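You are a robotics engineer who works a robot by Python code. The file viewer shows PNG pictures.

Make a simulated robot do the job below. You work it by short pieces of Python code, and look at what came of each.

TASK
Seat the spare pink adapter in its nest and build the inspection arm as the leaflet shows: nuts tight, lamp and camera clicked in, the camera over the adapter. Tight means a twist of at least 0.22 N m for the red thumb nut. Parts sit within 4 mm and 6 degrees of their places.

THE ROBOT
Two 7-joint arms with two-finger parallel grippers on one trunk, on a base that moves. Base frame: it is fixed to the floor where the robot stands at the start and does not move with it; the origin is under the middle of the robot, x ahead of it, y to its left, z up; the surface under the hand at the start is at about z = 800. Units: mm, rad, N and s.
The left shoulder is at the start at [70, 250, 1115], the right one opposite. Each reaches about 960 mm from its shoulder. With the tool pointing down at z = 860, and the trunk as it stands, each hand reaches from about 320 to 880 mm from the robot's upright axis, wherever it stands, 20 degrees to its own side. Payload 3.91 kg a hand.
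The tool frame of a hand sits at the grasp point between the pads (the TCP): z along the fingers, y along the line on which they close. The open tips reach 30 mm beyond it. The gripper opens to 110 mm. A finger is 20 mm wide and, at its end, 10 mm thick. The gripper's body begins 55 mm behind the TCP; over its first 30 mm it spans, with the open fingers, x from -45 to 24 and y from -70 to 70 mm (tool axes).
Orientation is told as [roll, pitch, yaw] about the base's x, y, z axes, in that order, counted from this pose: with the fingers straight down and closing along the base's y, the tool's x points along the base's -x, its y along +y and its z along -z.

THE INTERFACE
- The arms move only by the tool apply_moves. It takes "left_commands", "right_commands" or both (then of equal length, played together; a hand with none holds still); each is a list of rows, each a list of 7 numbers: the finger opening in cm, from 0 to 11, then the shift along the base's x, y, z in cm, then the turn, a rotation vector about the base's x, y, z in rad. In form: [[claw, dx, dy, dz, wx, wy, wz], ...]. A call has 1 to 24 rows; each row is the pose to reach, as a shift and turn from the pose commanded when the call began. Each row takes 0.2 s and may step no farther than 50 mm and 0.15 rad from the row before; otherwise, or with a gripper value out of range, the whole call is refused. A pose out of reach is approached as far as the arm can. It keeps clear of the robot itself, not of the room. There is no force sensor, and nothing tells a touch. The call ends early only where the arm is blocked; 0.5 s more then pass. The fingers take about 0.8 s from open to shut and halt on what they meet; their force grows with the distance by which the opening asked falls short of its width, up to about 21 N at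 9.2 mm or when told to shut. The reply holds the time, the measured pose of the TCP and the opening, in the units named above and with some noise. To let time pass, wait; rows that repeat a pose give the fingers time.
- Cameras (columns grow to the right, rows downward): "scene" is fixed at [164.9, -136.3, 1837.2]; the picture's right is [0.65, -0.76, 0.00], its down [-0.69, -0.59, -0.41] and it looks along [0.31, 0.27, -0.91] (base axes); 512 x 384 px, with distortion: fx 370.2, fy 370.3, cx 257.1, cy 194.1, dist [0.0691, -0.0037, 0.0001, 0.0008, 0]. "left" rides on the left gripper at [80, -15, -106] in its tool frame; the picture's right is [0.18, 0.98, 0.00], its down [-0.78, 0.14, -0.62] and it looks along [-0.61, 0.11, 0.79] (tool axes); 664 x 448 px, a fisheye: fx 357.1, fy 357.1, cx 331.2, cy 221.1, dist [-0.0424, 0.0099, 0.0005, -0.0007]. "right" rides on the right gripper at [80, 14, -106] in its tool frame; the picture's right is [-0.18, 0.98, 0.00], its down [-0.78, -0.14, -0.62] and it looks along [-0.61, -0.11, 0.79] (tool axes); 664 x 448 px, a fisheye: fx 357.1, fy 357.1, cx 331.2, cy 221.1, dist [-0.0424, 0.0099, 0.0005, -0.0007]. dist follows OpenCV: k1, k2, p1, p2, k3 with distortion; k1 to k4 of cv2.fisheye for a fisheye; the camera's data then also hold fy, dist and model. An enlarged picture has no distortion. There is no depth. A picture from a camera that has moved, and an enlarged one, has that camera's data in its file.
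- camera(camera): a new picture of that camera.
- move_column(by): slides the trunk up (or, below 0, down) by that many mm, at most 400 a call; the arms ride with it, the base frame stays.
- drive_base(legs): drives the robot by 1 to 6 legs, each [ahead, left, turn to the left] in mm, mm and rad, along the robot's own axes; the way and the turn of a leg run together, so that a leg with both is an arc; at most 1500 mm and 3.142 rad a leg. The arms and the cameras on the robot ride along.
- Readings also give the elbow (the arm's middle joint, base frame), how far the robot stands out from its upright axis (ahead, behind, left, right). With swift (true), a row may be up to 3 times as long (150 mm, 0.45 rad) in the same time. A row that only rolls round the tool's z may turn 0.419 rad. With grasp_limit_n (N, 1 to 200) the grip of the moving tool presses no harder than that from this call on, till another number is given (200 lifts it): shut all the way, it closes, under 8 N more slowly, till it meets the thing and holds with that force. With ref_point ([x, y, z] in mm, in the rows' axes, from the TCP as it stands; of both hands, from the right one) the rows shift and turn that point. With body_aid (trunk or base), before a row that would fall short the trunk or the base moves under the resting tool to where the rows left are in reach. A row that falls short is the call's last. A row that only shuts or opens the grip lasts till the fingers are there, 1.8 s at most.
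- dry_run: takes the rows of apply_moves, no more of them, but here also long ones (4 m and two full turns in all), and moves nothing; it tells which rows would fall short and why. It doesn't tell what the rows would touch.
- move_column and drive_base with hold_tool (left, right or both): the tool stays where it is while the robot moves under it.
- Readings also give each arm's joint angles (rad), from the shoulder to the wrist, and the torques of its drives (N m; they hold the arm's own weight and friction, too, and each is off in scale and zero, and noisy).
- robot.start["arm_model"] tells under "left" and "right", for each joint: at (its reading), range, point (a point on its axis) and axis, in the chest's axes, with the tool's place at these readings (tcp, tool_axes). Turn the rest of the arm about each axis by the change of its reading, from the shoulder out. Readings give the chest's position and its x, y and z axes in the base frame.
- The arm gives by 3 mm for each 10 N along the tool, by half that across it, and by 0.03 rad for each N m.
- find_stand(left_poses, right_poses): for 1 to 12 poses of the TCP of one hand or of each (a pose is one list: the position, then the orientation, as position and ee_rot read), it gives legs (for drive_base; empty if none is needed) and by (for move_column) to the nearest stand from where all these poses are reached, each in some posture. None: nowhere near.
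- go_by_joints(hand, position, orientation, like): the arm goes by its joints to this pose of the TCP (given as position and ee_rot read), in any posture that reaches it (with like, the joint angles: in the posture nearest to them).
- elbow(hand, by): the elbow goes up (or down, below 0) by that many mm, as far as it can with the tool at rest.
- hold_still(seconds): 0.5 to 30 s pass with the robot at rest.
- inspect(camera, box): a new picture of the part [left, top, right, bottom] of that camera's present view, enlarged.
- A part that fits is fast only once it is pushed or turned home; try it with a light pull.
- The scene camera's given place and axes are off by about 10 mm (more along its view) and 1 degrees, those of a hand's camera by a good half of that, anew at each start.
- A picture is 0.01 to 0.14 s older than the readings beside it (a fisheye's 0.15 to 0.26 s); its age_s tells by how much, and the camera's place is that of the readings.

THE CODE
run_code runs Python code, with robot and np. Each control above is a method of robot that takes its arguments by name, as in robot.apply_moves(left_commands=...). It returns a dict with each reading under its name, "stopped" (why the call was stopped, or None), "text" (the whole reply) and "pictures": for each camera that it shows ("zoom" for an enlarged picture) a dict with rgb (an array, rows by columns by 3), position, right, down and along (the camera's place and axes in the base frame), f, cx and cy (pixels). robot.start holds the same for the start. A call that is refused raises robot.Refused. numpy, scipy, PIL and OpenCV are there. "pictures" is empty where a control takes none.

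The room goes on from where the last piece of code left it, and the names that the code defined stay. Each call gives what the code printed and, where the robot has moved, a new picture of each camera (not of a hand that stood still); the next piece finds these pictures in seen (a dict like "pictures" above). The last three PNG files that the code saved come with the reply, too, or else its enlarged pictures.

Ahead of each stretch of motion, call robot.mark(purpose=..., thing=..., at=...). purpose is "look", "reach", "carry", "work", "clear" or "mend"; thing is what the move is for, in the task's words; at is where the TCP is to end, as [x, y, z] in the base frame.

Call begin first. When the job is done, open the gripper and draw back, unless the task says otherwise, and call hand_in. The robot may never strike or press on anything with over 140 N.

Request:
begin()

```text
The code runs in /workdir/runs/start0.
time_s: 0.0
left_position: [376.6, 437.8, 1109.5]
left_ee_rot: [-0.001, 0.001, 0.0]
left_width: 110.1
left_joint angles: [0.239, 1.93, 0.106, 2.152, 2.059, -1.66, 0.579]
left_joint torques: [7.64, 18.65, 7.27, -4.37, 0.14, -0.02, 0.08]
left_elbow: [57.9, 622.5, 1258.2]
right_position: [500.0, -36.8, 1201.3]
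right_ee_rot: [-0.001, 0.002, 0.0]
right_width: 110.0
right_joint angles: [1.854, 0.34, -1.182, 1.658, -1.234, 2.011, -1.695]
right_joint torques: [22.57, -0.06, 7.3, -3.45, 0.1, -0.01, -0.07]
right_elbow: [435.6, -367.6, 1229.0]
trunk travel left (down, up): [-550.0, 390.0]
robot x, y, heading: [0.9, 0.7, 0.001]
stands out: [545.0, 290.0, 710.0, 441.0]
chest position: [3.4, 1.5, 1114.1]
chest axes: [[1.0, 0.0, -0.003], [0.0, 1.0, -0.0014], [0.003, 0.0014, 1.0]]
at 0 s; pictures: scene, right, left
```

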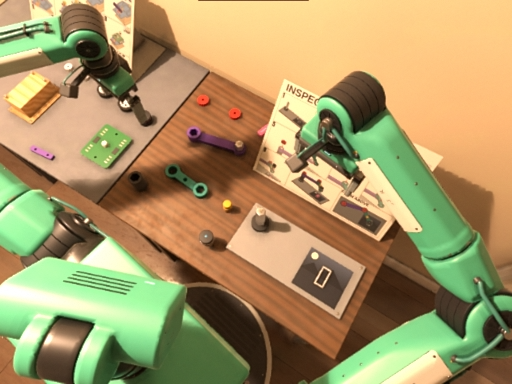

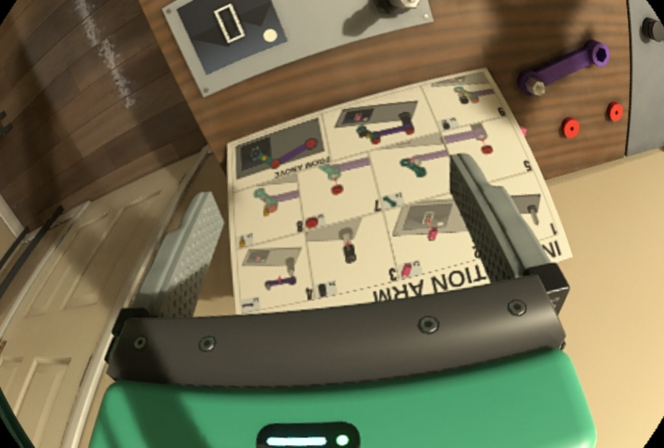

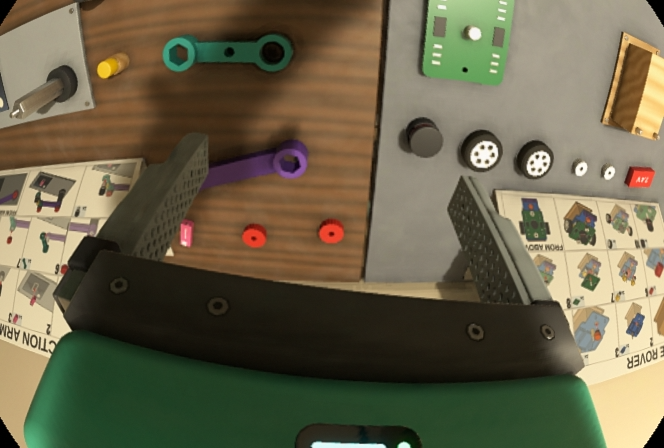

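```python
import cv2, os
from PIL import Image
print(robot.start.keys())
for k,v in robot.start['pictures'].items():
    print(k,{a:b for a,b in v.items() if a!='rgb'})
def save(p,n):
    Image.fromarray(p['rgb'] if isinstance(p,dict) else p).save(n)
z=robot.inspect(camera='right',box=[215,55,575,325])
print(z['text'])
print({a:b for a,b in z['pictures']['zoom'].items() if a!='rgb'}, z['pictures']['zoom']['rgb'].shape)
save(np.rot90(z['pictures']['zoom']['rgb'],2).copy(),'a.png')
z=robot.inspect(camera='scene',box=[240,70,450,250])
save(z['pictures']['zoom'],'b.png')
z=robot.inspect(camera='scene',box=[110,80,380,330])
save(z['pictures']['zoom'],'c.png')
```

```text
dict_keys(['stopped', 'text', 'time_s', 'left_position', 'left_ee_rot', 'left_width', 'left_joint angles', 'left_joint torques', 'left_elbow', 'right_position', 'right_ee_rot', 'right_width', 'right_joint angles', 'right_joint torques', 'right_elbow', 'trunk travel left (down, up)', 'robot x, y, heading', 'stands out', 'chest position', 'chest axes', 'pictures', 'arm_model'])
scene {'position': array([ 164.9, -136.3, 1837.2]), 'right': array([ 0.649 , -0.7608,  0.    ]), 'down': array([-0.6944, -0.5924, -0.4086]), 'along': array([ 0.3108,  0.2652, -0.9127]), 'f': 370.2, 'cx': 257.1, 'cy': 194.1, 'fy': 370.3, 'dist': array([ 0.0691, -0.0037,  0.0001,  0.0008,  0.    ]), 'model': 'radial', 'age_s': 0.063}
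right {'position': array([ 419.7,  -22.6, 1307.1]), 'right': array([ 1.789e-01,  9.839e-01, -5.000e-04]), 'down': array([ 0.7766, -0.1408,  0.6139]), 'along': array([ 0.604 , -0.1103, -0.7893]), 'f': 357.1, 'cx': 331.2, 'cy': 221.1, 'fy': 357.1, 'dist': array([-0.0424,  0.0099,  0.0005, -0.0007]), 'model': 'fisheye', 'age_s': 0.225}
left {'position': array([ 297.6,  423.3, 1214.4]), 'right': array([-0.1797,  0.9837, -0.0023]), 'down': array([0.7752, 0.143 , 0.6153]), 'along': array([ 0.6056,  0.1088, -0.7883]), 'f': 357.1, 'cx': 331.2, 'cy': 221.1, 'fy': 357.1, 'dist': array([-0.0424,  0.0099,  0.0005, -0.0007]), 'model': 'fisheye', 'age_s': 0.184}
1.42 times; it has an f, cx and cy of its own
{'position': array([ 419.7,  -22.6, 1307.1]), 'right': array([ 1.789e-01,  9.839e-01, -5.000e-04]), 'down': array([ 0.7766, -0.1408,  0.6139]), 'along': array([ 0.604 , -0.1103, -0.7893]), 'f': 507.8, 'cx': 188.6, 'cy': 399.4, 'age_s': 0.225} (664, 664, 3)
at 0 s; pictures: a.png, b.png, c.png
```

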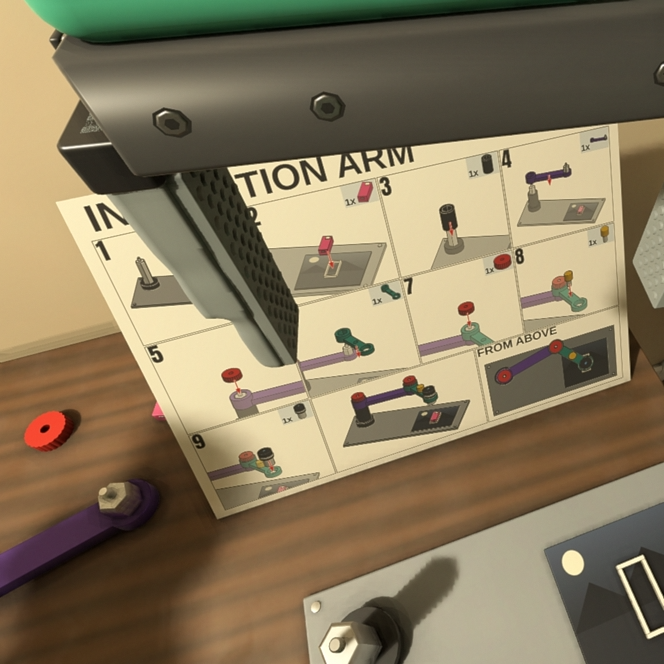

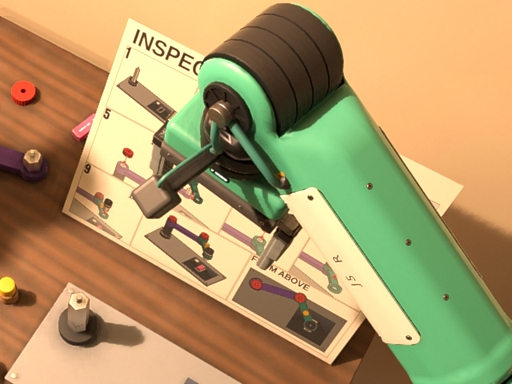

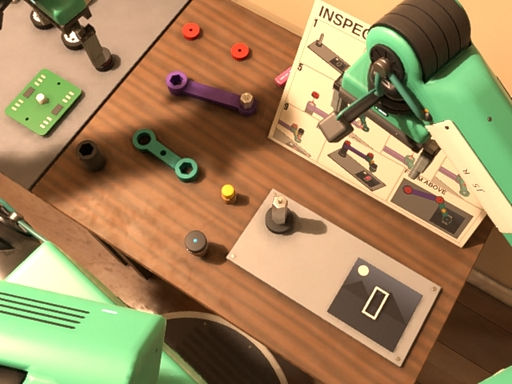

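```python
def zoom(cam,box,name=None,rot=False):
    z=robot.inspect(camera=cam,box=box)['pictures']['zoom']
    if name: save(np.rot90(z['rgb'],2).copy() if rot else z['rgb'],name)
    return z
zoom('right',[225,105,345,205],'a.png',True)
zoom('right',[320,75,450,175],'b.png',True)
zoom('right',[410,60,540,190],'c.png',True)
```

```text
at 0 s; pictures: a.png, b.png, c.png
```

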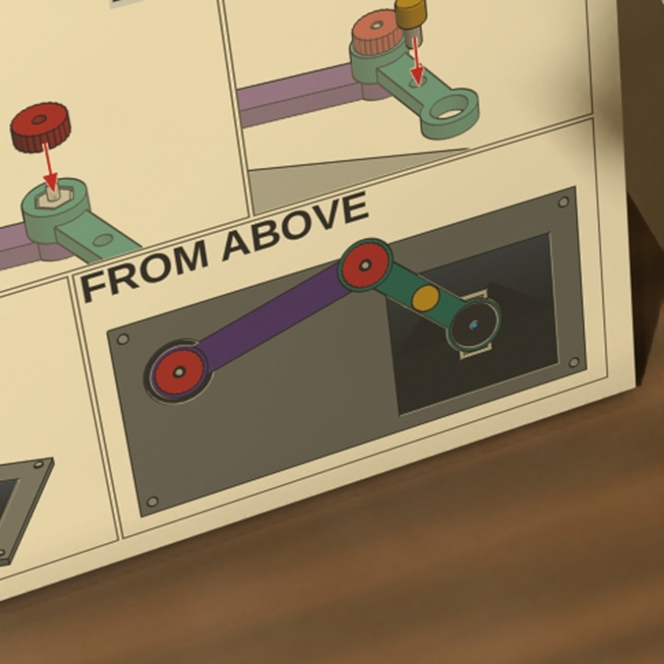

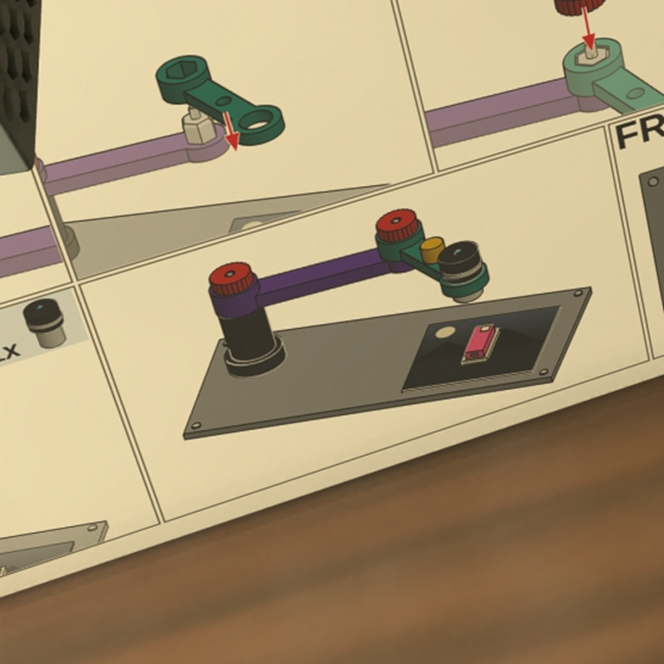

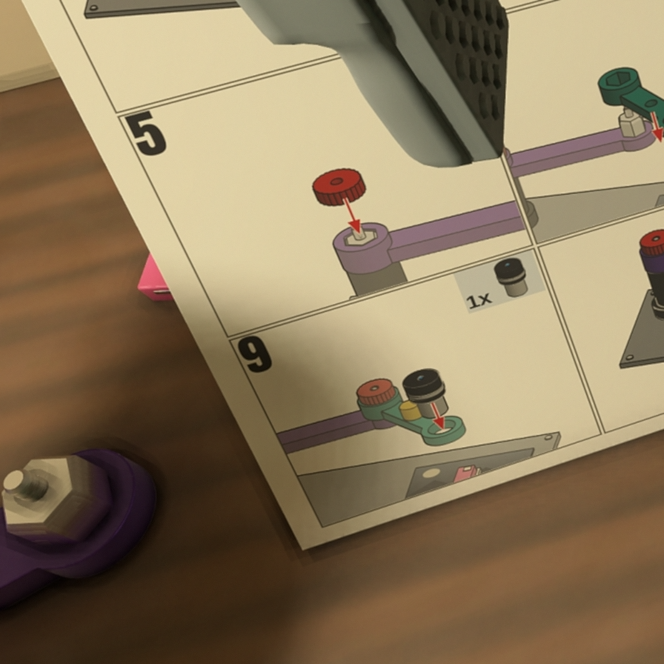

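```python
zoom('right',[225,180,345,320],'a.png',True)
zoom('right',[300,150,430,300],'b.png',True)
zoom('right',[380,140,500,280],'c.png',True)
```

```text
at 0 s; pictures: a.png, b.png, c.png
```

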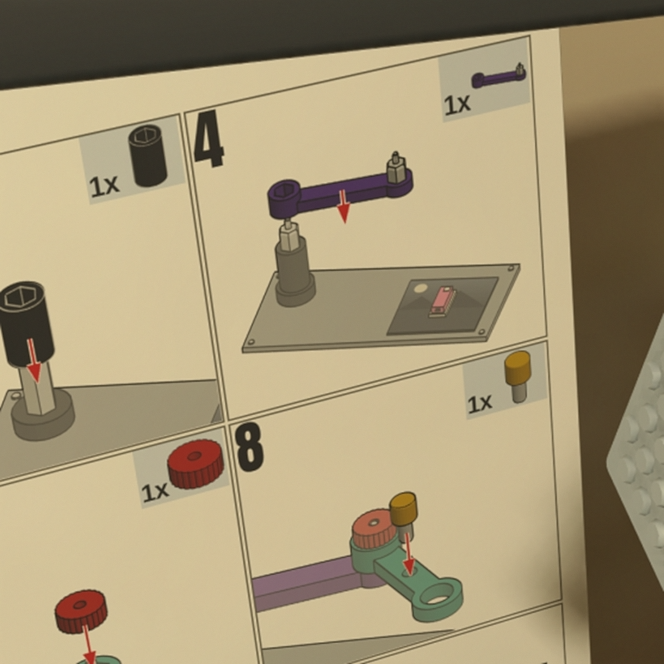

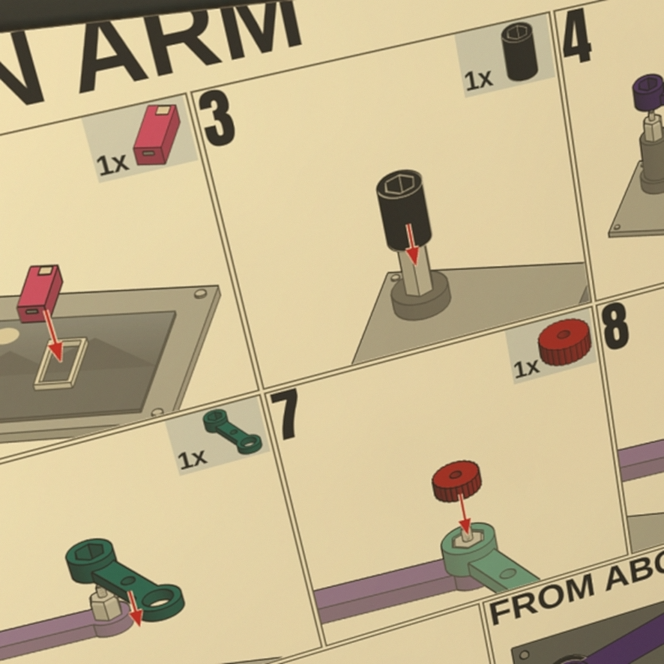

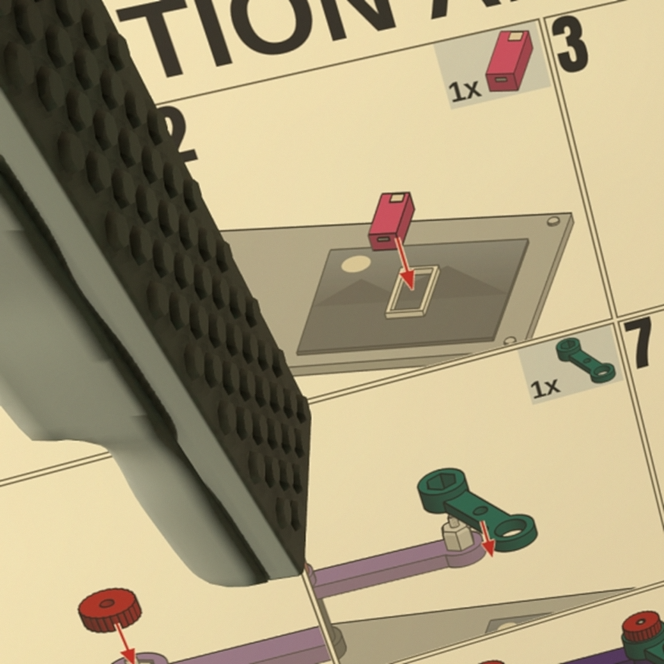

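```python
zl1=zoom('left',[150,120,350,280],'a.png',True)
zl2=zoom('left',[0,0,300,160],'b.png',True)
zl3=zoom('left',[140,200,230,270],'c.png',True)
```

```text
at 0 s; pictures: a.png, b.png, c.png
```

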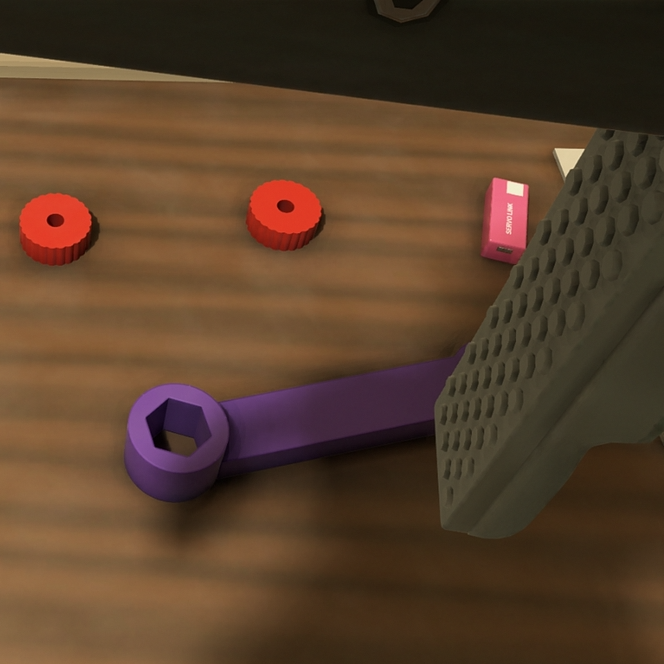

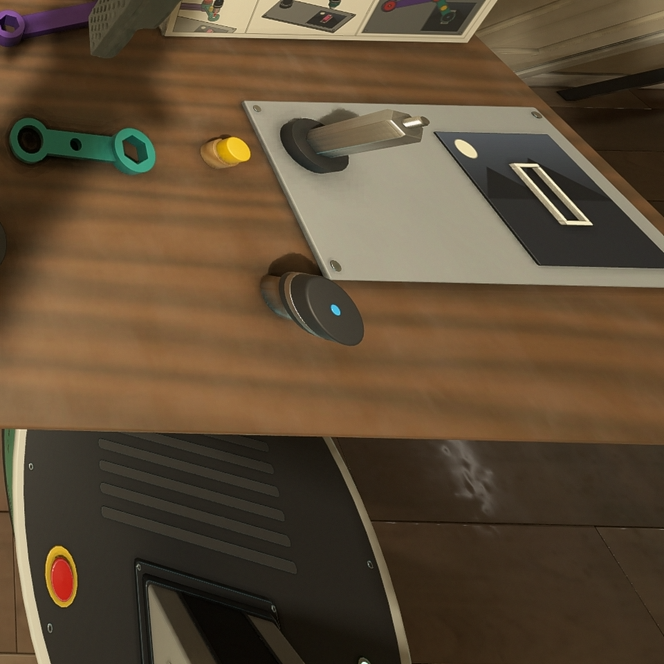

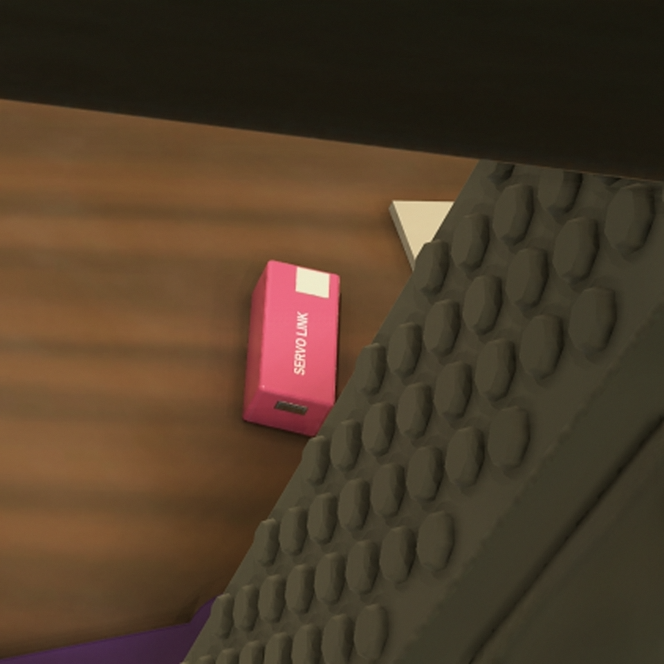

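```python
zr1=zoom('right',[150,0,450,110],'a.png',True)
zs1=zoom('scene',[215,190,385,320],'b.png')
zs2=zoom('scene',[115,130,275,255],'c.png')
```

```text
at 0 s; pictures: a.png, b.png, c.png
```

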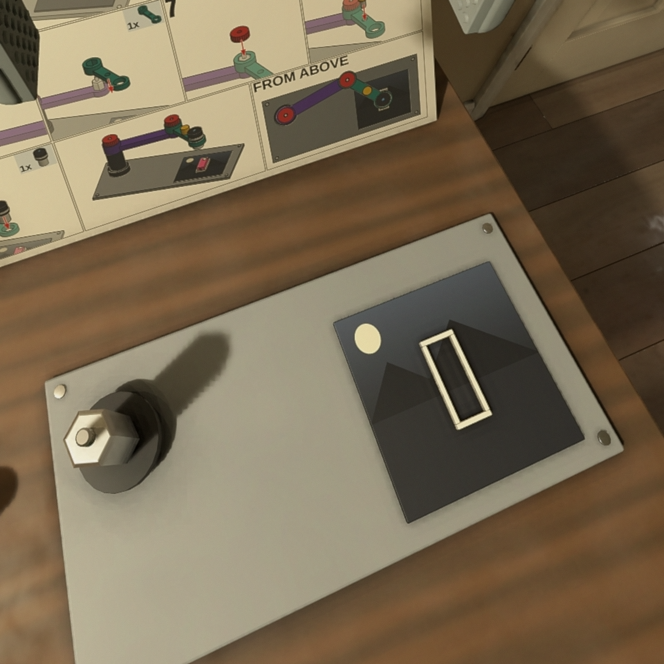

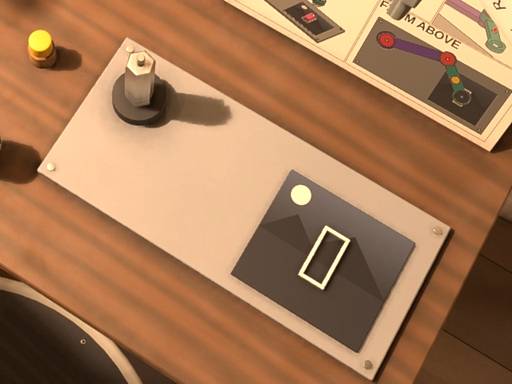

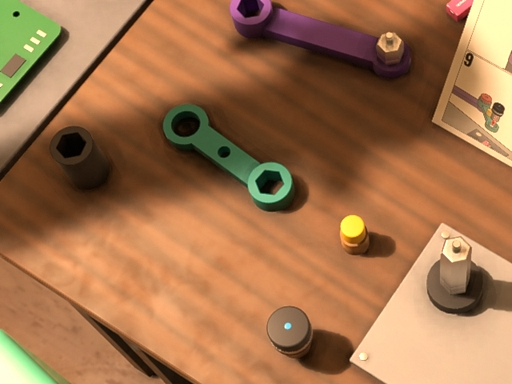

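```python
zl4=zoom('left',[85,40,145,95],'a.png',True)
zl5=zoom('left',[0,50,90,130],'b.png',True)
zs3=zoom('scene',[190,190,275,254],'c.png')
```

```text
at 0 s; pictures: a.png, b.png, c.png
```

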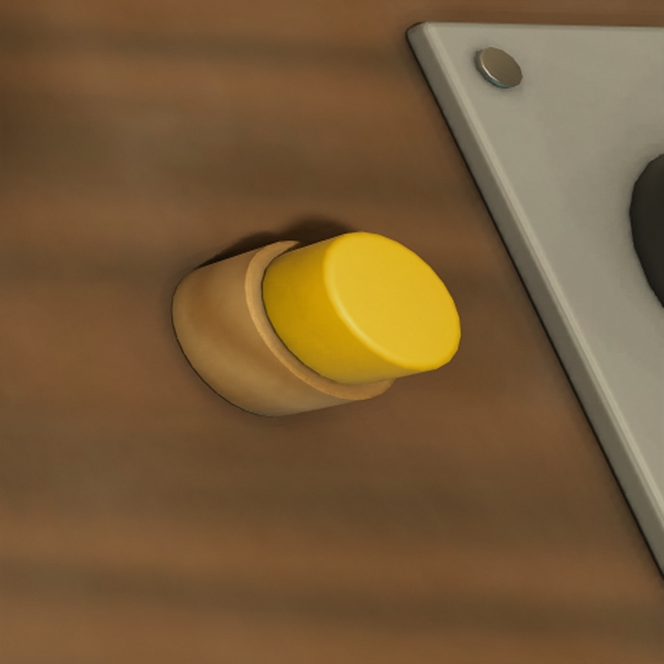

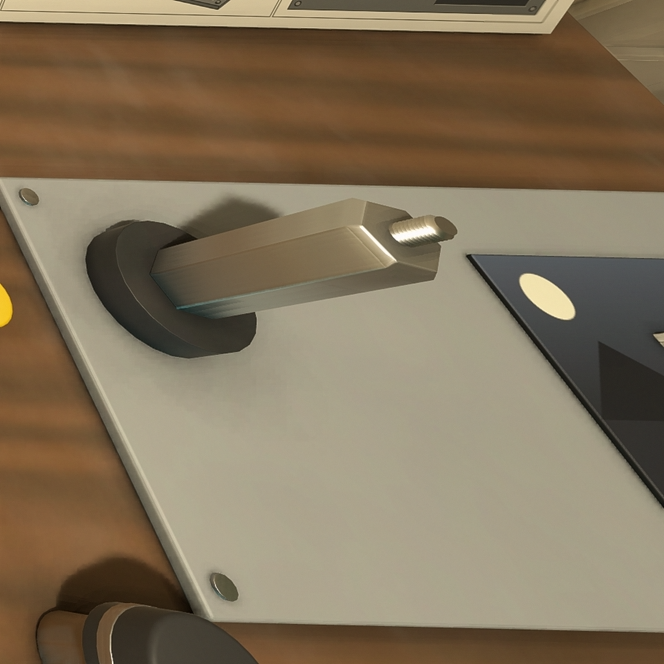

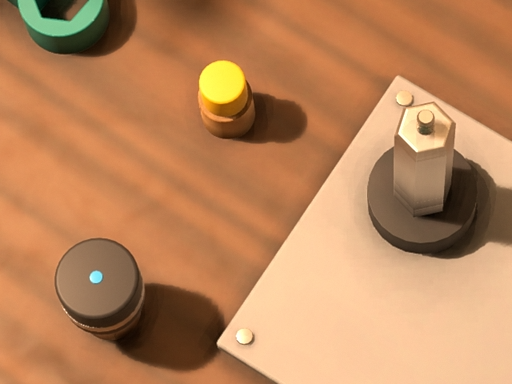

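```python
zl6=zoom('left',[155,10,305,100],'a.png',True)
zs4=zoom('scene',[120,150,215,215],'b.png')
zr2=zoom('right',[505,25,635,150],'c.png',True)
```

```text
at 0 s; pictures: a.png, b.png, c.png
```

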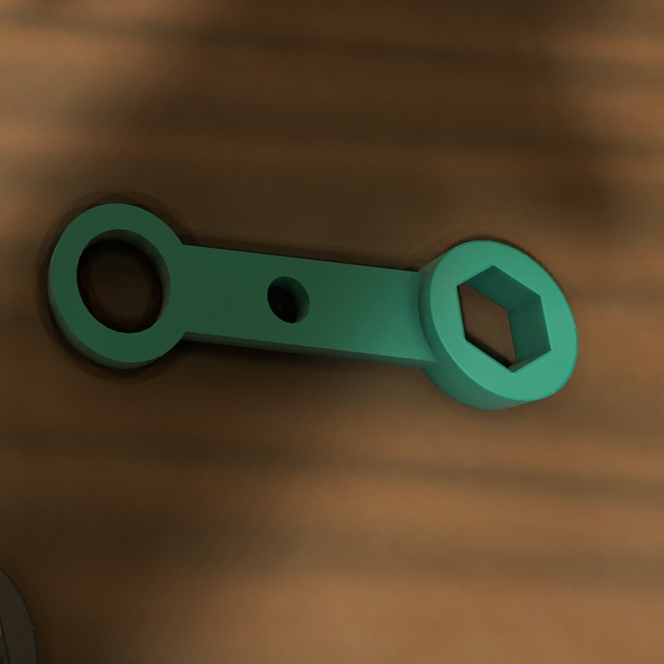

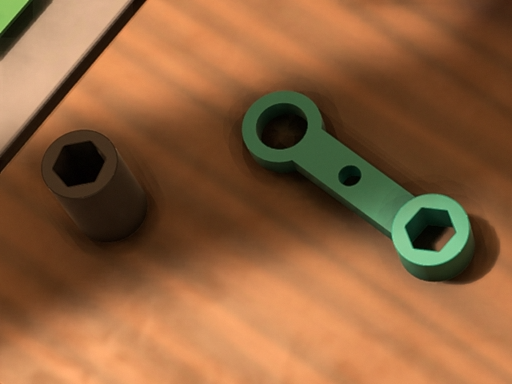

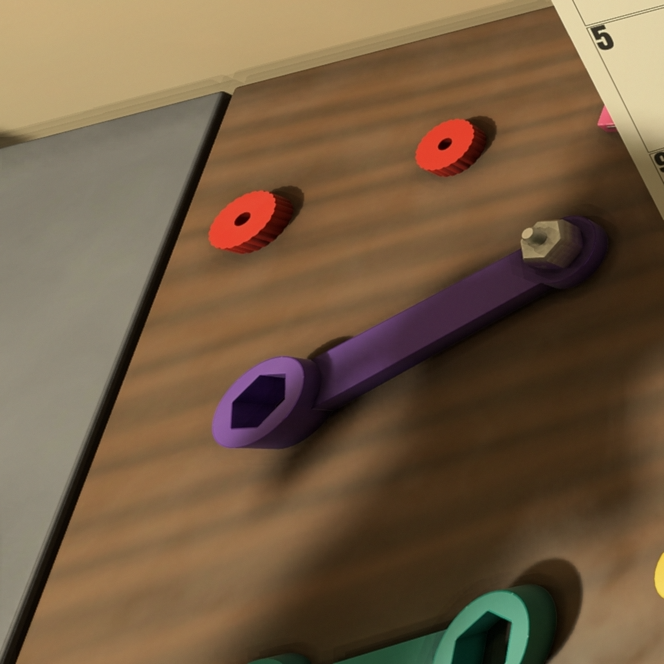

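```python
from scipy.spatial.transform import Rotation as Rot
from scipy.optimize import least_squares
np.set_printoptions(precision=2,suppress=True,linewidth=160)
def axes(p): return np.array([p['right'],p['down'],p['along']]).T
def unproj(p,uv):
    uv=np.atleast_2d(np.array(uv,float))
    if 'dist' in p:
        K=np.array([[p['f'],0,p['cx']],[0,p.get('fy',p['f']),p['cy']],[0,0,1]])
        if p['model']=='fisheye': xy=cv2.fisheye.undistortPoints(uv.reshape(-1,1,2),K,np.array(p['dist'],float)).reshape(-1,2)
        else: xy=cv2.undistortPoints(uv.reshape(-1,1,2),K,np.array(p['dist'],float)).reshape(-1,2)
    else: xy=(uv-[p['cx'],p['cy']])/p['f']
    d=np.c_[xy,np.ones(len(xy))]
    return d/np.linalg.norm(d,axis=1)[:,None]
def projc(p,X):
    X=np.atleast_2d(X)
    if 'dist' in p:
        K=np.array([[p['f'],0,p['cx']],[0,p.get('fy',p['f']),p['cy']],[0,0,1]])
        if p['model']=='fisheye':
            r=np.hypot(X[:,0],X[:,1]); th=np.arctan2(r,X[:,2]); k=p['dist']
            td=th*(1+k[0]*th**2+k[1]*th**4+k[2]*th**6+k[3]*th**8)
            return np.c_[X[:,0]/np.maximum(r,1e-9)*td*p['f']+p['cx'],X[:,1]/np.maximum(r,1e-9)*td*p['f']+p['cy']]
        return cv2.projectPoints(X.astype(float),np.zeros(3),np.zeros(3),K,np.array(p['dist'],float))[0].reshape(-1,2)
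    return X[:,:2]/X[:,2:]*p['f']+[p['cx'],p['cy']]
def proj0(p,P): return projc(p,(np.atleast_2d(P)-p['position'])@axes(p))
def onz0(p,uv,z):
    d=unproj(p,uv)@axes(p).T
    return p['position']+d*((z-p['position'][2])/d[:,2])[:,None]
S0=robot.start['pictures']
for n,uv,z in [('nutA',(203,100),810),('nutB',(235,113),810),('pur hex',(194,133),825),('pur stud',(240,143),840),('sleeve',(135,176),850),('g ring',(172,170),810),('g hex',(200,189),815),('lamp',(227,204),835),('cam',(206,236),840),('post',(261,210),880),('nest',(323,276),805),('adapter',(262,131),810),('leaf bl',(253,169),800),('leaf br',(379,240),800),('table fr',(335,357),800),('table fl',(99,204),800),('table bl',(211,71),800)]:
    print(n,onz0(S0['scene'],uv,z))
print(robot.start['arm_model'])
zs5=zoom('scene',[180,88,280,163],'a.png')
zs6=zoom('scene',[285,238,370,302],'b.png')
zr3=zoom('right',[165,0,295,105],'c.png',True)
```

```text
nutA [[662.27 530.61 810.  ]]
nutB [[693.44 412.28 810.  ]]
pur hex [[541.66 452.52 825.  ]]
pur stud [[603.36 308.45 840.  ]]
sleeve [[310.73 464.31 850.  ]]
g ring [[405.   417.67 810.  ]]
g hex [[413.25 303.81 815.  ]]
lamp [[424.77 201.39 835.  ]]
cam [[313.58 178.96 840.  ]]
post [[461.06 102.17 880.  ]]
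nest [[ 445.9  -135.95  805.  ]]
adapter [[697.8  297.28 810.  ]]
leaf bl [[575.87 231.43 800.  ]]
leaf br [[ 635.89 -196.42  800.  ]]
table fr [[ 302.42 -277.82  800.  ]]
table fl [[185.54 504.84 800.  ]]
table bl [[777.56 603.06 800.  ]]
{'left': {'at': [0.23859, 1.93103, 0.10699, 2.15164, 2.05931, -1.65928, 0.57893], 'range': [[-1.15192, 2.96706], [-0.40143, 2.56563], [-2.56563, 2.56563], [0.03491, 2.51327], [-2.86234, 2.86234], [-2.00713, 2.00713], [-3.00197, 3.00197]], 'point': [[66.7, 172.8, 0.8], [66.7, 248.4, 0.9], [56.5, 360.7, 42.1], [51.8, 621.8, 145.0], [159.3, 572.4, 165.3], [369.0, 435.3, 188.3], [369.3, 435.4, 133.3]], 'axis': [[0.0, -1.0, -0.0014], [0.9709, -0.0003, 0.2393], [0.0844, -0.9353, -0.3436], [0.3264, 0.3518, -0.8773], [-0.8333, 0.5452, -0.0914], [-0.5471, -0.837, -0.0043], [-0.005, -0.0019, 1.0]], 'slides': [False, False, False, False, False, False, False], 'tcp': [370.0, 435.6, -1.7], 'tool_axes': [[-1.0, 0.0, -0.005], [0.0, 1.0, 0.0019], [0.005, 0.0019, -1.0]]}, 'right': {'at': [1.85406, 0.33982, -1.18194, 1.65719, -1.23342, 2.00992, -1.69506], 'range': [[-1.15192, 2.96706], [-0.40143, 2.56563], [-2.56563, 2.56563], [0.03491, 2.51327], [-2.86234, 2.86234], [-2.00713, 2.00713], [-3.00197, 3.00197]], 'point': [[66.7, -176.0, 0.3], [66.7, -251.6, 0.2], [175.2, -291.6, 32.1], [432.2, -367.6, 115.5], [463.6, -266.5, 172.2], [491.3, -40.8, 279.7], [491.6, -40.7, 224.7]], 'axis': [[0.0, -1.0, -0.0014], [0.2823, 0.0014, -0.9593], [0.9045, -0.3337, 0.2657], [-0.3824, -0.3587, 0.8515], [0.1101, 0.8973, 0.4274], [-0.9923, 0.124, -0.0047], [0.0049, 0.0018, -1.0]], 'slides': [False, False, False, False, False, False, False], 'tcp': [492.3, -40.4, 89.7], 'tool_axes': [[-1.0, 0.0, -0.0049], [0.0, 1.0, 0.0018], [0.0049, 0.0018, -1.0]]}}
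at 0 s; pictures: a.png, b.png, c.png
```

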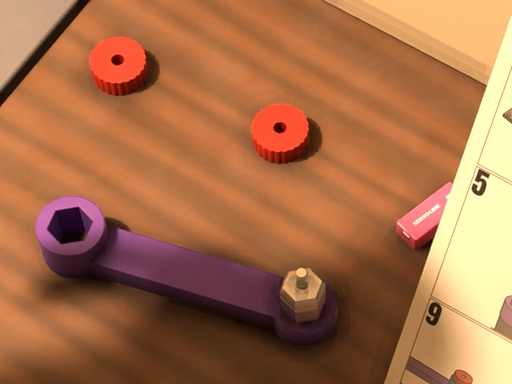

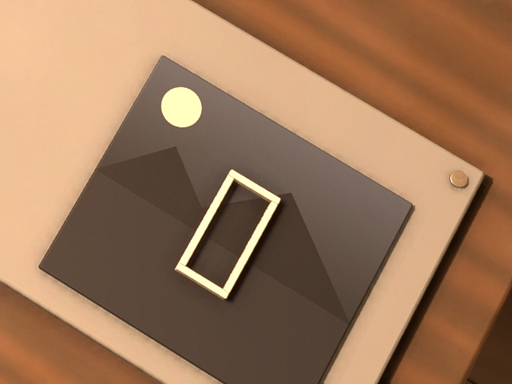

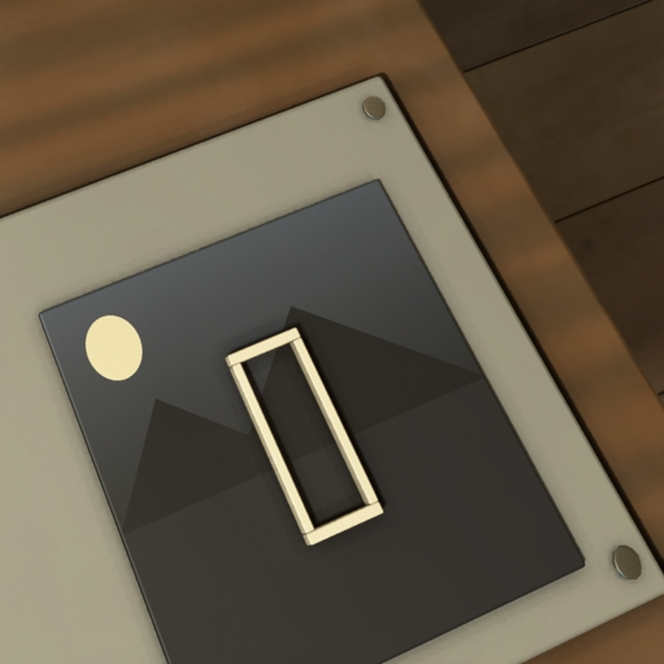

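```python
OBS=[]   # (point, cam, stop, pic, u, v, sigma)
def add(pic,cam,stop,pts,rot=False,s=1.2):
    H,W=pic['rgb'].shape[:2]
    for n,(u,v) in pts.items():
        if rot: u,v=W-1-u,H-1-v
        OBS.append((n,cam,stop,pic,u,v,s))
add(zl1,'left','L0',dict(nutA=(56,220),nutB=(286,206),ph0=(168,399),ph1=(201,406),ph2=(212,434),ph3=(191,457),ph4=(157,447),ph5=(145,418)),True)
add(zl2,'left','L0',dict(camdot=(336,310),sFR=(537,114),pFR=(533,133),pNL=(538,266),nFL=(510,163),nFR=(538,163),nNR=(593,224),nNL=(565,224)),True,1.5)
add(zl4,'left','L0',dict(lamp=(393,302),sFL=(500,66)),True,2.5)
add(zl5,'left','L0',dict(sNL=(224,586),moon=(547,296),pFL=(467,255),post=(446,228)),True,1.5)
add(zl6,'left','L0',dict(gh0=(494,265),gh1=(540,295),gh2=(551,349),gh3=(513,373),gh4=(467,342),gh5=(457,286),ghole=(288,299),gring=(121,281)),True,1.5)
add(zr1,'right','R0',dict(sFL=(60,391),post=(84,437),pNL=(408,523)),True)
add(zr2,'right','R0',dict(nutA=(242,219),nutB=(445,145),pstud=(527,233)),True)
add(zr3,'right','R0',dict(moon=(114,348),sFR=(374,107),sNR=(627,562),pFL=(40,314),pFR=(380,180),pNR=(585,564),nFL=(226,356),nFR=(297,326),nNR=(383,511),nNL=(308,545)),True,1.5)
add(zs1,'scene','S',dict(sNR=(368,365),pNR=(358,351)))
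add(zs3,'scene','S',dict(lamp=(222,81),camdot=(96,277),post=(426,117),sFL=(404,98),sNL=(245,336)))
add(zs4,'scene','S',dict(gh0=(448,210),gh1=(456,231),gh2=(439,251),gh3=(413,248),gh4=(405,226),gh5=(422,207),ghole=(350,175),gring=(282,126)))
add(zs5,'scene','S',dict(nutA=(117.5,60),nutB=(279.5,128),pstud=(302,272),ph0=(79,206),ph1=(92,223),ph2=(82,241),ph3=(59,243),ph4=(47,227),ph5=(56,209)))
add(zs6,'scene','S',dict(moon=(181,107),sFR=(459,179),pFL=(163,56),pFR=(413,205),pNL=(39,267),nFL=(232,170),nFR=(281,198),nNR=(226,298),nNL=(176,269)))
CAL={c:np.zeros(6) for c in ('scene','left','right')}
STOP={}
PTS={}
def campose(p,cam,stop=None,cal=None,st=None):
    d=(cal or CAL)[cam].copy()
    s=(STOP if st is None else st).get(stop)
    if s is not None: d=d+s
    R0=axes(p); U,_,Vt=np.linalg.svd(R0); R0=U@Vt
    return p['position']+R0@d[:3], R0@Rot.from_rotvec(d[3:]).as_matrix()
def proj(p,cam,P,stop=None):
    C,R=campose(p,cam,stop); return projc(p,(np.atleast_2d(P)-C)@R)
def ray(p,cam,uv,stop=None,rot=False):
    uv=np.atleast_2d(np.array(uv,float))
    if rot: H,W=p['rgb'].shape[:2]; uv=np.array([W-1,H-1])-uv
    C,R=campose(p,cam,stop); return C,unproj(p,uv)@R.T
def onz(p,cam,uv,z,stop=None,rot=False):
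    C,d=ray(p,cam,uv,stop,rot); return C+d*((z-C[2])/d[:,2])[:,None]
def tri(rays):
    A=np.zeros((3,3));b=np.zeros(3)
    for C,d in rays:
        d=d.ravel();M=np.eye(3)-np.outer(d,d);A+=M;b+=M@C
    return np.linalg.solve(A,b)
def BA(extra=None,verbose=True):
    names=sorted({o[0] for o in OBS if len({q[2] for q in OBS if q[0]==o[0]})>1})
    stops=sorted({o[2] for o in OBS if o[1]!='scene'})
    ob=[o for o in OBS if o[0] in names]
    P0=[tri([ray(o[3],o[1],(o[4],o[5]),o[2]) for o in ob if o[0]==n]) for n in names]
    cams=['scene','left','right']
    x0=np.r_[np.concatenate([CAL[c] for c in cams]),np.concatenate([STOP.get(s,np.zeros(6)) for s in stops]),np.ravel(P0)]
    groups={}
    for o in ob: groups.setdefault((id(o[3]),o[1],o[2]),[]).append(o)
    def un(x):
        cal={c:x[6*i:6*i+6] for i,c in enumerate(cams)}
        st={s:x[18+6*i:24+6*i] for i,s in enumerate(stops)}
        P=dict(zip(names,x[18+6*len(stops):].reshape(-1,3)))
        return cal,st,P
    def f(x,det=False):
        cal,st,P=un(x); r=[]; D=[]
        for (i,cam,stop),g in groups.items():
            C,R=campose(g[0][3],cam,stop,cal,st)
            e=projc(g[0][3],(np.array([P[o[0]] for o in g])-C)@R)-np.array([[o[4],o[5]] for o in g])
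            r.append((e/np.array([o[6] for o in g])[:,None]).ravel())
            if det: D+=[(o[0],stop,ee) for o,ee in zip(g,e)]
        if det: return D
        r.append(cal['scene']/[6,6,12,.012,.012,.012])
        for c in ('left','right'): r.append(cal[c]/[3.5,3.5,5,.007,.007,.007])
        for s in stops: r.append(st[s]/[.4,.4,.4,.0015,.0015,.0015])
        if extra: r.append(np.ravel(extra(P)))
        return np.concatenate(r)
    sol=least_squares(f,x0,x_scale='jac',loss='soft_l1',f_scale=2)
    cal,st,P=un(sol.x); CAL.update(cal); STOP.update(st); PTS.update(P)
    if verbose:
        print('cost',sol.cost,len(sol.fun))
        for c in cams: print(c,CAL[c][:3],np.degrees(CAL[c][3:]))
        for n,s,e in f(sol.x,True):
            if np.hypot(*e)>3: print('  bad',n,s,e)
    return sol
def flat(P):
    r=[]
    for g in (['sFL','sNL','sFR','sNR'],['pFL','pFR','pNL','pNR','moon'],['nutA','nutB'],['nFL','nFR','nNL','nNR'],['gh%d'%i for i in range(6)],['ph%d'%i for i in range(6)]):
        z=np.array([P[n][2] for n in g if n in P]); r+=list((z-z.mean())/0.2)
    return r
sol=BA(flat)
for n in PTS: print(n,PTS[n])
```

```text
cost 42.64281572377076 215
scene [6.78 3.75 9.54] [-1.51  0.5  -0.73]
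left [1.51 3.19 3.26] [-0.01 -0.59  0.05]
right [-0.63 -2.59 -6.43] [-0.04  0.35 -0.29]
  bad pFR L0 [-13.6   -0.74]
camdot [298.59 136.43 860.42]
gh0 [408.96 259.77 823.92]
gh1 [402.83 247.41 823.95]
gh2 [388.59 246.35 823.94]
gh3 [380.44 258.14 823.93]
gh4 [386.4  270.34 823.93]
gh5 [401.01 271.57 823.92]
ghole [390.97 319.09 813.29]
gring [387.46 369.7  811.59]
lamp [408.63 162.86 844.39]
moon [ 463.97 -115.87  808.82]
nFL [ 455.08 -150.32  813.95]
nFR [ 459.2  -175.79  814.06]
nNL [ 403.24 -158.12  813.96]
nNR [ 407.36 -183.5   814.04]
nutA [632.98 479.49 815.  ]
nutB [663.17 366.21 814.99]
pFL [477.9  -94.05 808.65]
pFR [ 498.06 -222.97  808.67]
pNL [ 364.12 -111.67  808.7 ]
pNR [ 384.54 -240.24  808.73]
ph0 [532.31 413.37 829.47]
ph1 [530.6  399.3  829.49]
ph2 [517.79 393.97 829.52]
ph3 [506.31 401.97 829.55]
ph4 [508.76 415.91 829.52]
ph5 [521.47 422.01 829.48]
post [434.45  59.77 927.22]
pstud [577.3  267.84 856.31]
sFL [469.7  100.89 808.65]
sFR [ 521.74 -231.79  808.61]
sNL [330.79  79.2  808.6 ]
sNR [ 382.65 -253.25  808.61]
at 0 s; pictures: none, as the robot has not moved
```

```python
zr4=zoom('right',[465,55,590,275],'a.png',True)
zs7=zoom('scene',[225,70,345,185],'b.png')
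zl7=zoom('left',[0,140,220,370],'c.png',True)
```

```text
at 0 s; pictures: a.png, b.png, c.png
```

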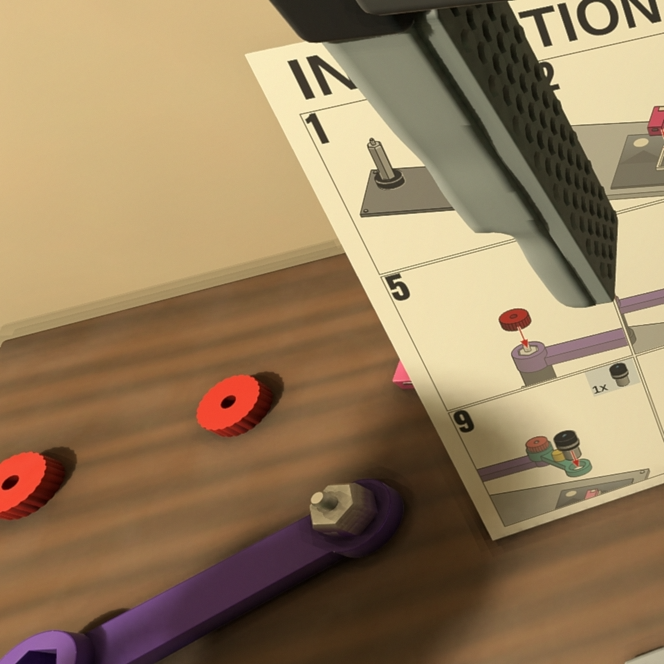

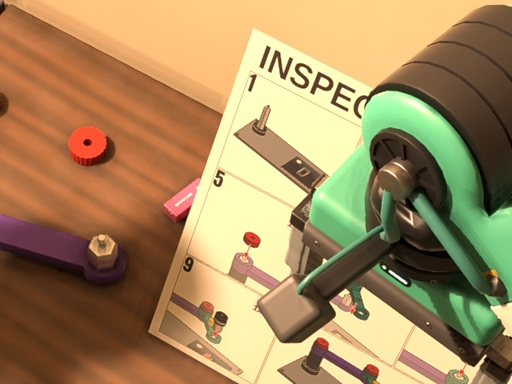

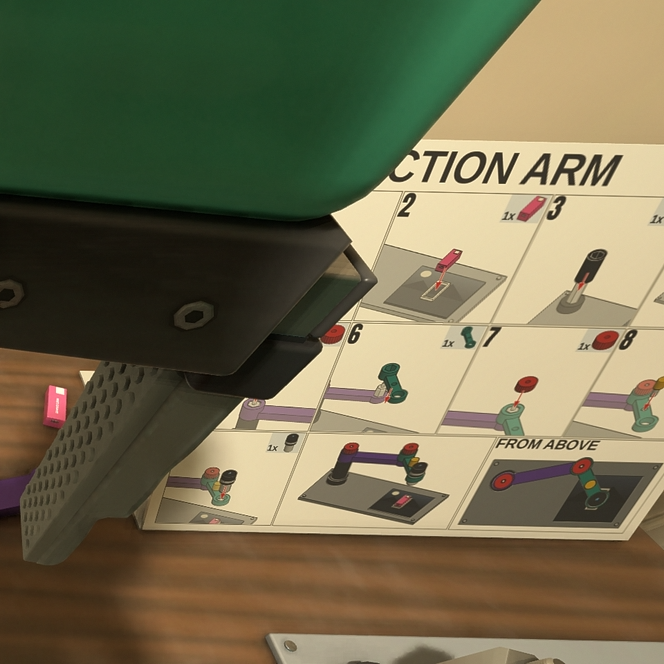

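```python
TL=tri([ray(zr4,'right',(246,54),'R0',True),ray(zs7,'scene',(253,29))])
BL=tri([ray(zr4,'right',(494,540),'R0',True),ray(zs7,'scene',(149,331)),ray(zl7,'left',(142,529),'L0',True)])
BR=tri([ray(zr1,'right',(436,121),'R0',True),ray(zs1,'scene',(489,150)),ray(zl7,'left',(627,539),'L0',True)])
print(TL,BL,BR)
print('foot',onz(zl3,'left',(392,201),806,'L0',True),onz(zl3,'left',(412,250),806,'L0',True))
aNL=tri([ray(zl3,'left',(259,387),'L0',True),ray(zs5,'scene',(396,222)),ray(zr4,'right',(393,379),'R0',True)])
print('aNL',aNL)
for z in (aNL[2],):
    print(onz(zl3,'left',[(259,387),(269,261),(340,274),(334,402)],z,'L0',True))
print('bottom NL',onz(zl3,'left',[(243,419)],803,'L0',True))
for z in (860,870,880):
    print(onz(zs4,'scene',[(79,163)],z))
print(onz(zs4,'scene',[(108,206)],803))
print(onz(zs4,'scene',[(68,143),(92,141),(105,161),(94,183),(68,185),(54,164)],868))
print(robot.start['left_position'],robot.start['left_ee_rot'])
zl8=zoom('left',[215,0,365,60],'a.png',True)
zs8=zoom('scene',[110,150,174,214],'b.png')
```

```text
[ 700.61  214.56 1066.66] [552.85 190.63 805.59] [ 617.63 -225.02  805.24]
foot [[740.3  222.47 806.  ]] [[722.7  219.37 806.  ]]
aNL [661.3  265.93 813.13]
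[[661.02 265.85 813.13]
 [704.6  259.95 813.13]
 [703.27 242.3  813.13]
 [659.49 248.11 813.13]]
bottom NL [[658.82 266.57 803.  ]]
[[291.8  409.79 860.  ]]
[[290.53 404.09 870.  ]]
[[289.27 398.4  880.  ]]
[[291.87 410.6  803.  ]]
[[294.79 418.23 868.  ]
 [303.84 409.68 868.  ]
 [300.49 395.93 868.  ]
 [288.18 390.79 868.  ]
 [278.54 400.04 868.  ]
 [281.83 414.56 868.  ]]
[376.6, 437.8, 1109.5] [-0.001, 0.001, 0.0]
at 0 s; pictures: a.png, b.png
```

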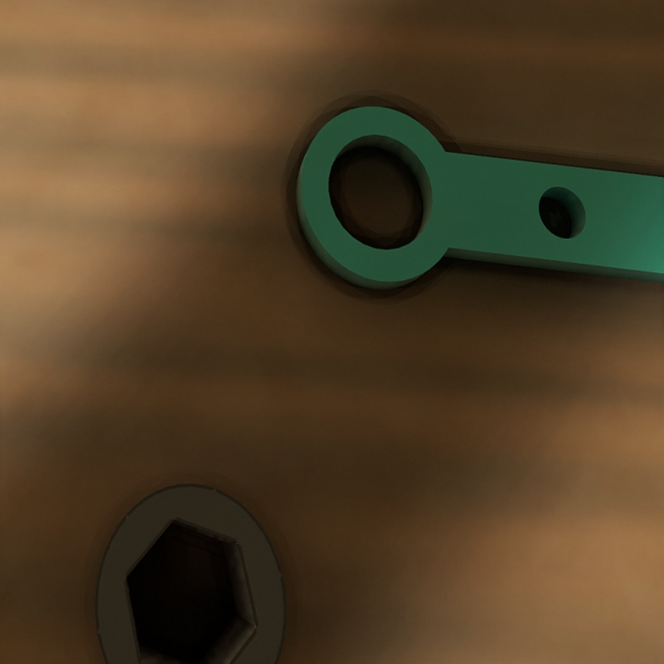

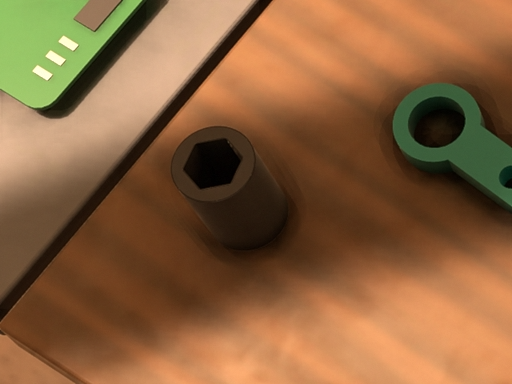

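```python
R00=np.array([[-1,0,0],[0,1,0],[0,0,-1.]])
def Rrpy(e): return Rot.from_euler('xyz',e).as_matrix()@R00
def toolpose(r,h='left'): return np.array(r[h+'_position'],float),Rrpy(r[h+'_ee_rot'])
def draw(pic,cam,stop,curves,name=None,rot=False,img=None,gain=1,col=(0,255,255)):
    im=np.clip(pic['rgb'].astype(float)*gain,0,255).astype(np.uint8) if img is None else img
    im=np.ascontiguousarray(im)
    for c in curves:
        uv=proj(pic,cam,np.array(c,float),stop)
        if len(uv)==1: cv2.drawMarker(im,tuple(int(round(a)) for a in uv[0]),col,cv2.MARKER_CROSS,12,1)
        else: cv2.polylines(im,[np.round(uv*16).astype(np.int32)],False,col,1,cv2.LINE_AA,4)
    if name: save(np.rot90(im,2).copy() if rot else im,name)
    return im
def circ(c,r,n=48,R=np.eye(3),a0=0):
    t=np.linspace(0,2*np.pi,n+1)+a0
    return np.array(c,float)+np.c_[r*np.cos(t),r*np.sin(t),0*t]@R.T
def hexa(c,af,deg,R=np.eye(3)): return circ(c,af/np.sqrt(3),6,R,np.radians(deg))
p,R=toolpose(robot.start)
print('cam in tool',(zl1['position']-p)@R, axes(zl1).T@R)
def fing(w,s): return [p+R@np.array(q) for q in [(-10,s*w/2,-20),(-10,s*w/2,30),(10,s*w/2,30),(10,s*w/2,-20)]]
zf1=zoom('left',[130,115,250,235]); zf2=zoom('left',[425,160,545,280])
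draw(zf1,'left','L0',[fing(110,1),fing(110,-1)],'a.png',True,gain=1.6)
draw(zf2,'left','L0',[fing(110,1),fing(110,-1)],'b.png',True,gain=1.6)
zr5=zoom('right',[355,0,445,45],'c.png',True)
```

```text
cam in tool [  79.1   -14.6  -104.81] [[ 0.18  0.98  0.  ]
 [-0.77  0.14 -0.62]
 [-0.61  0.11  0.79]]
at 0 s; pictures: a.png, b.png, c.png
```

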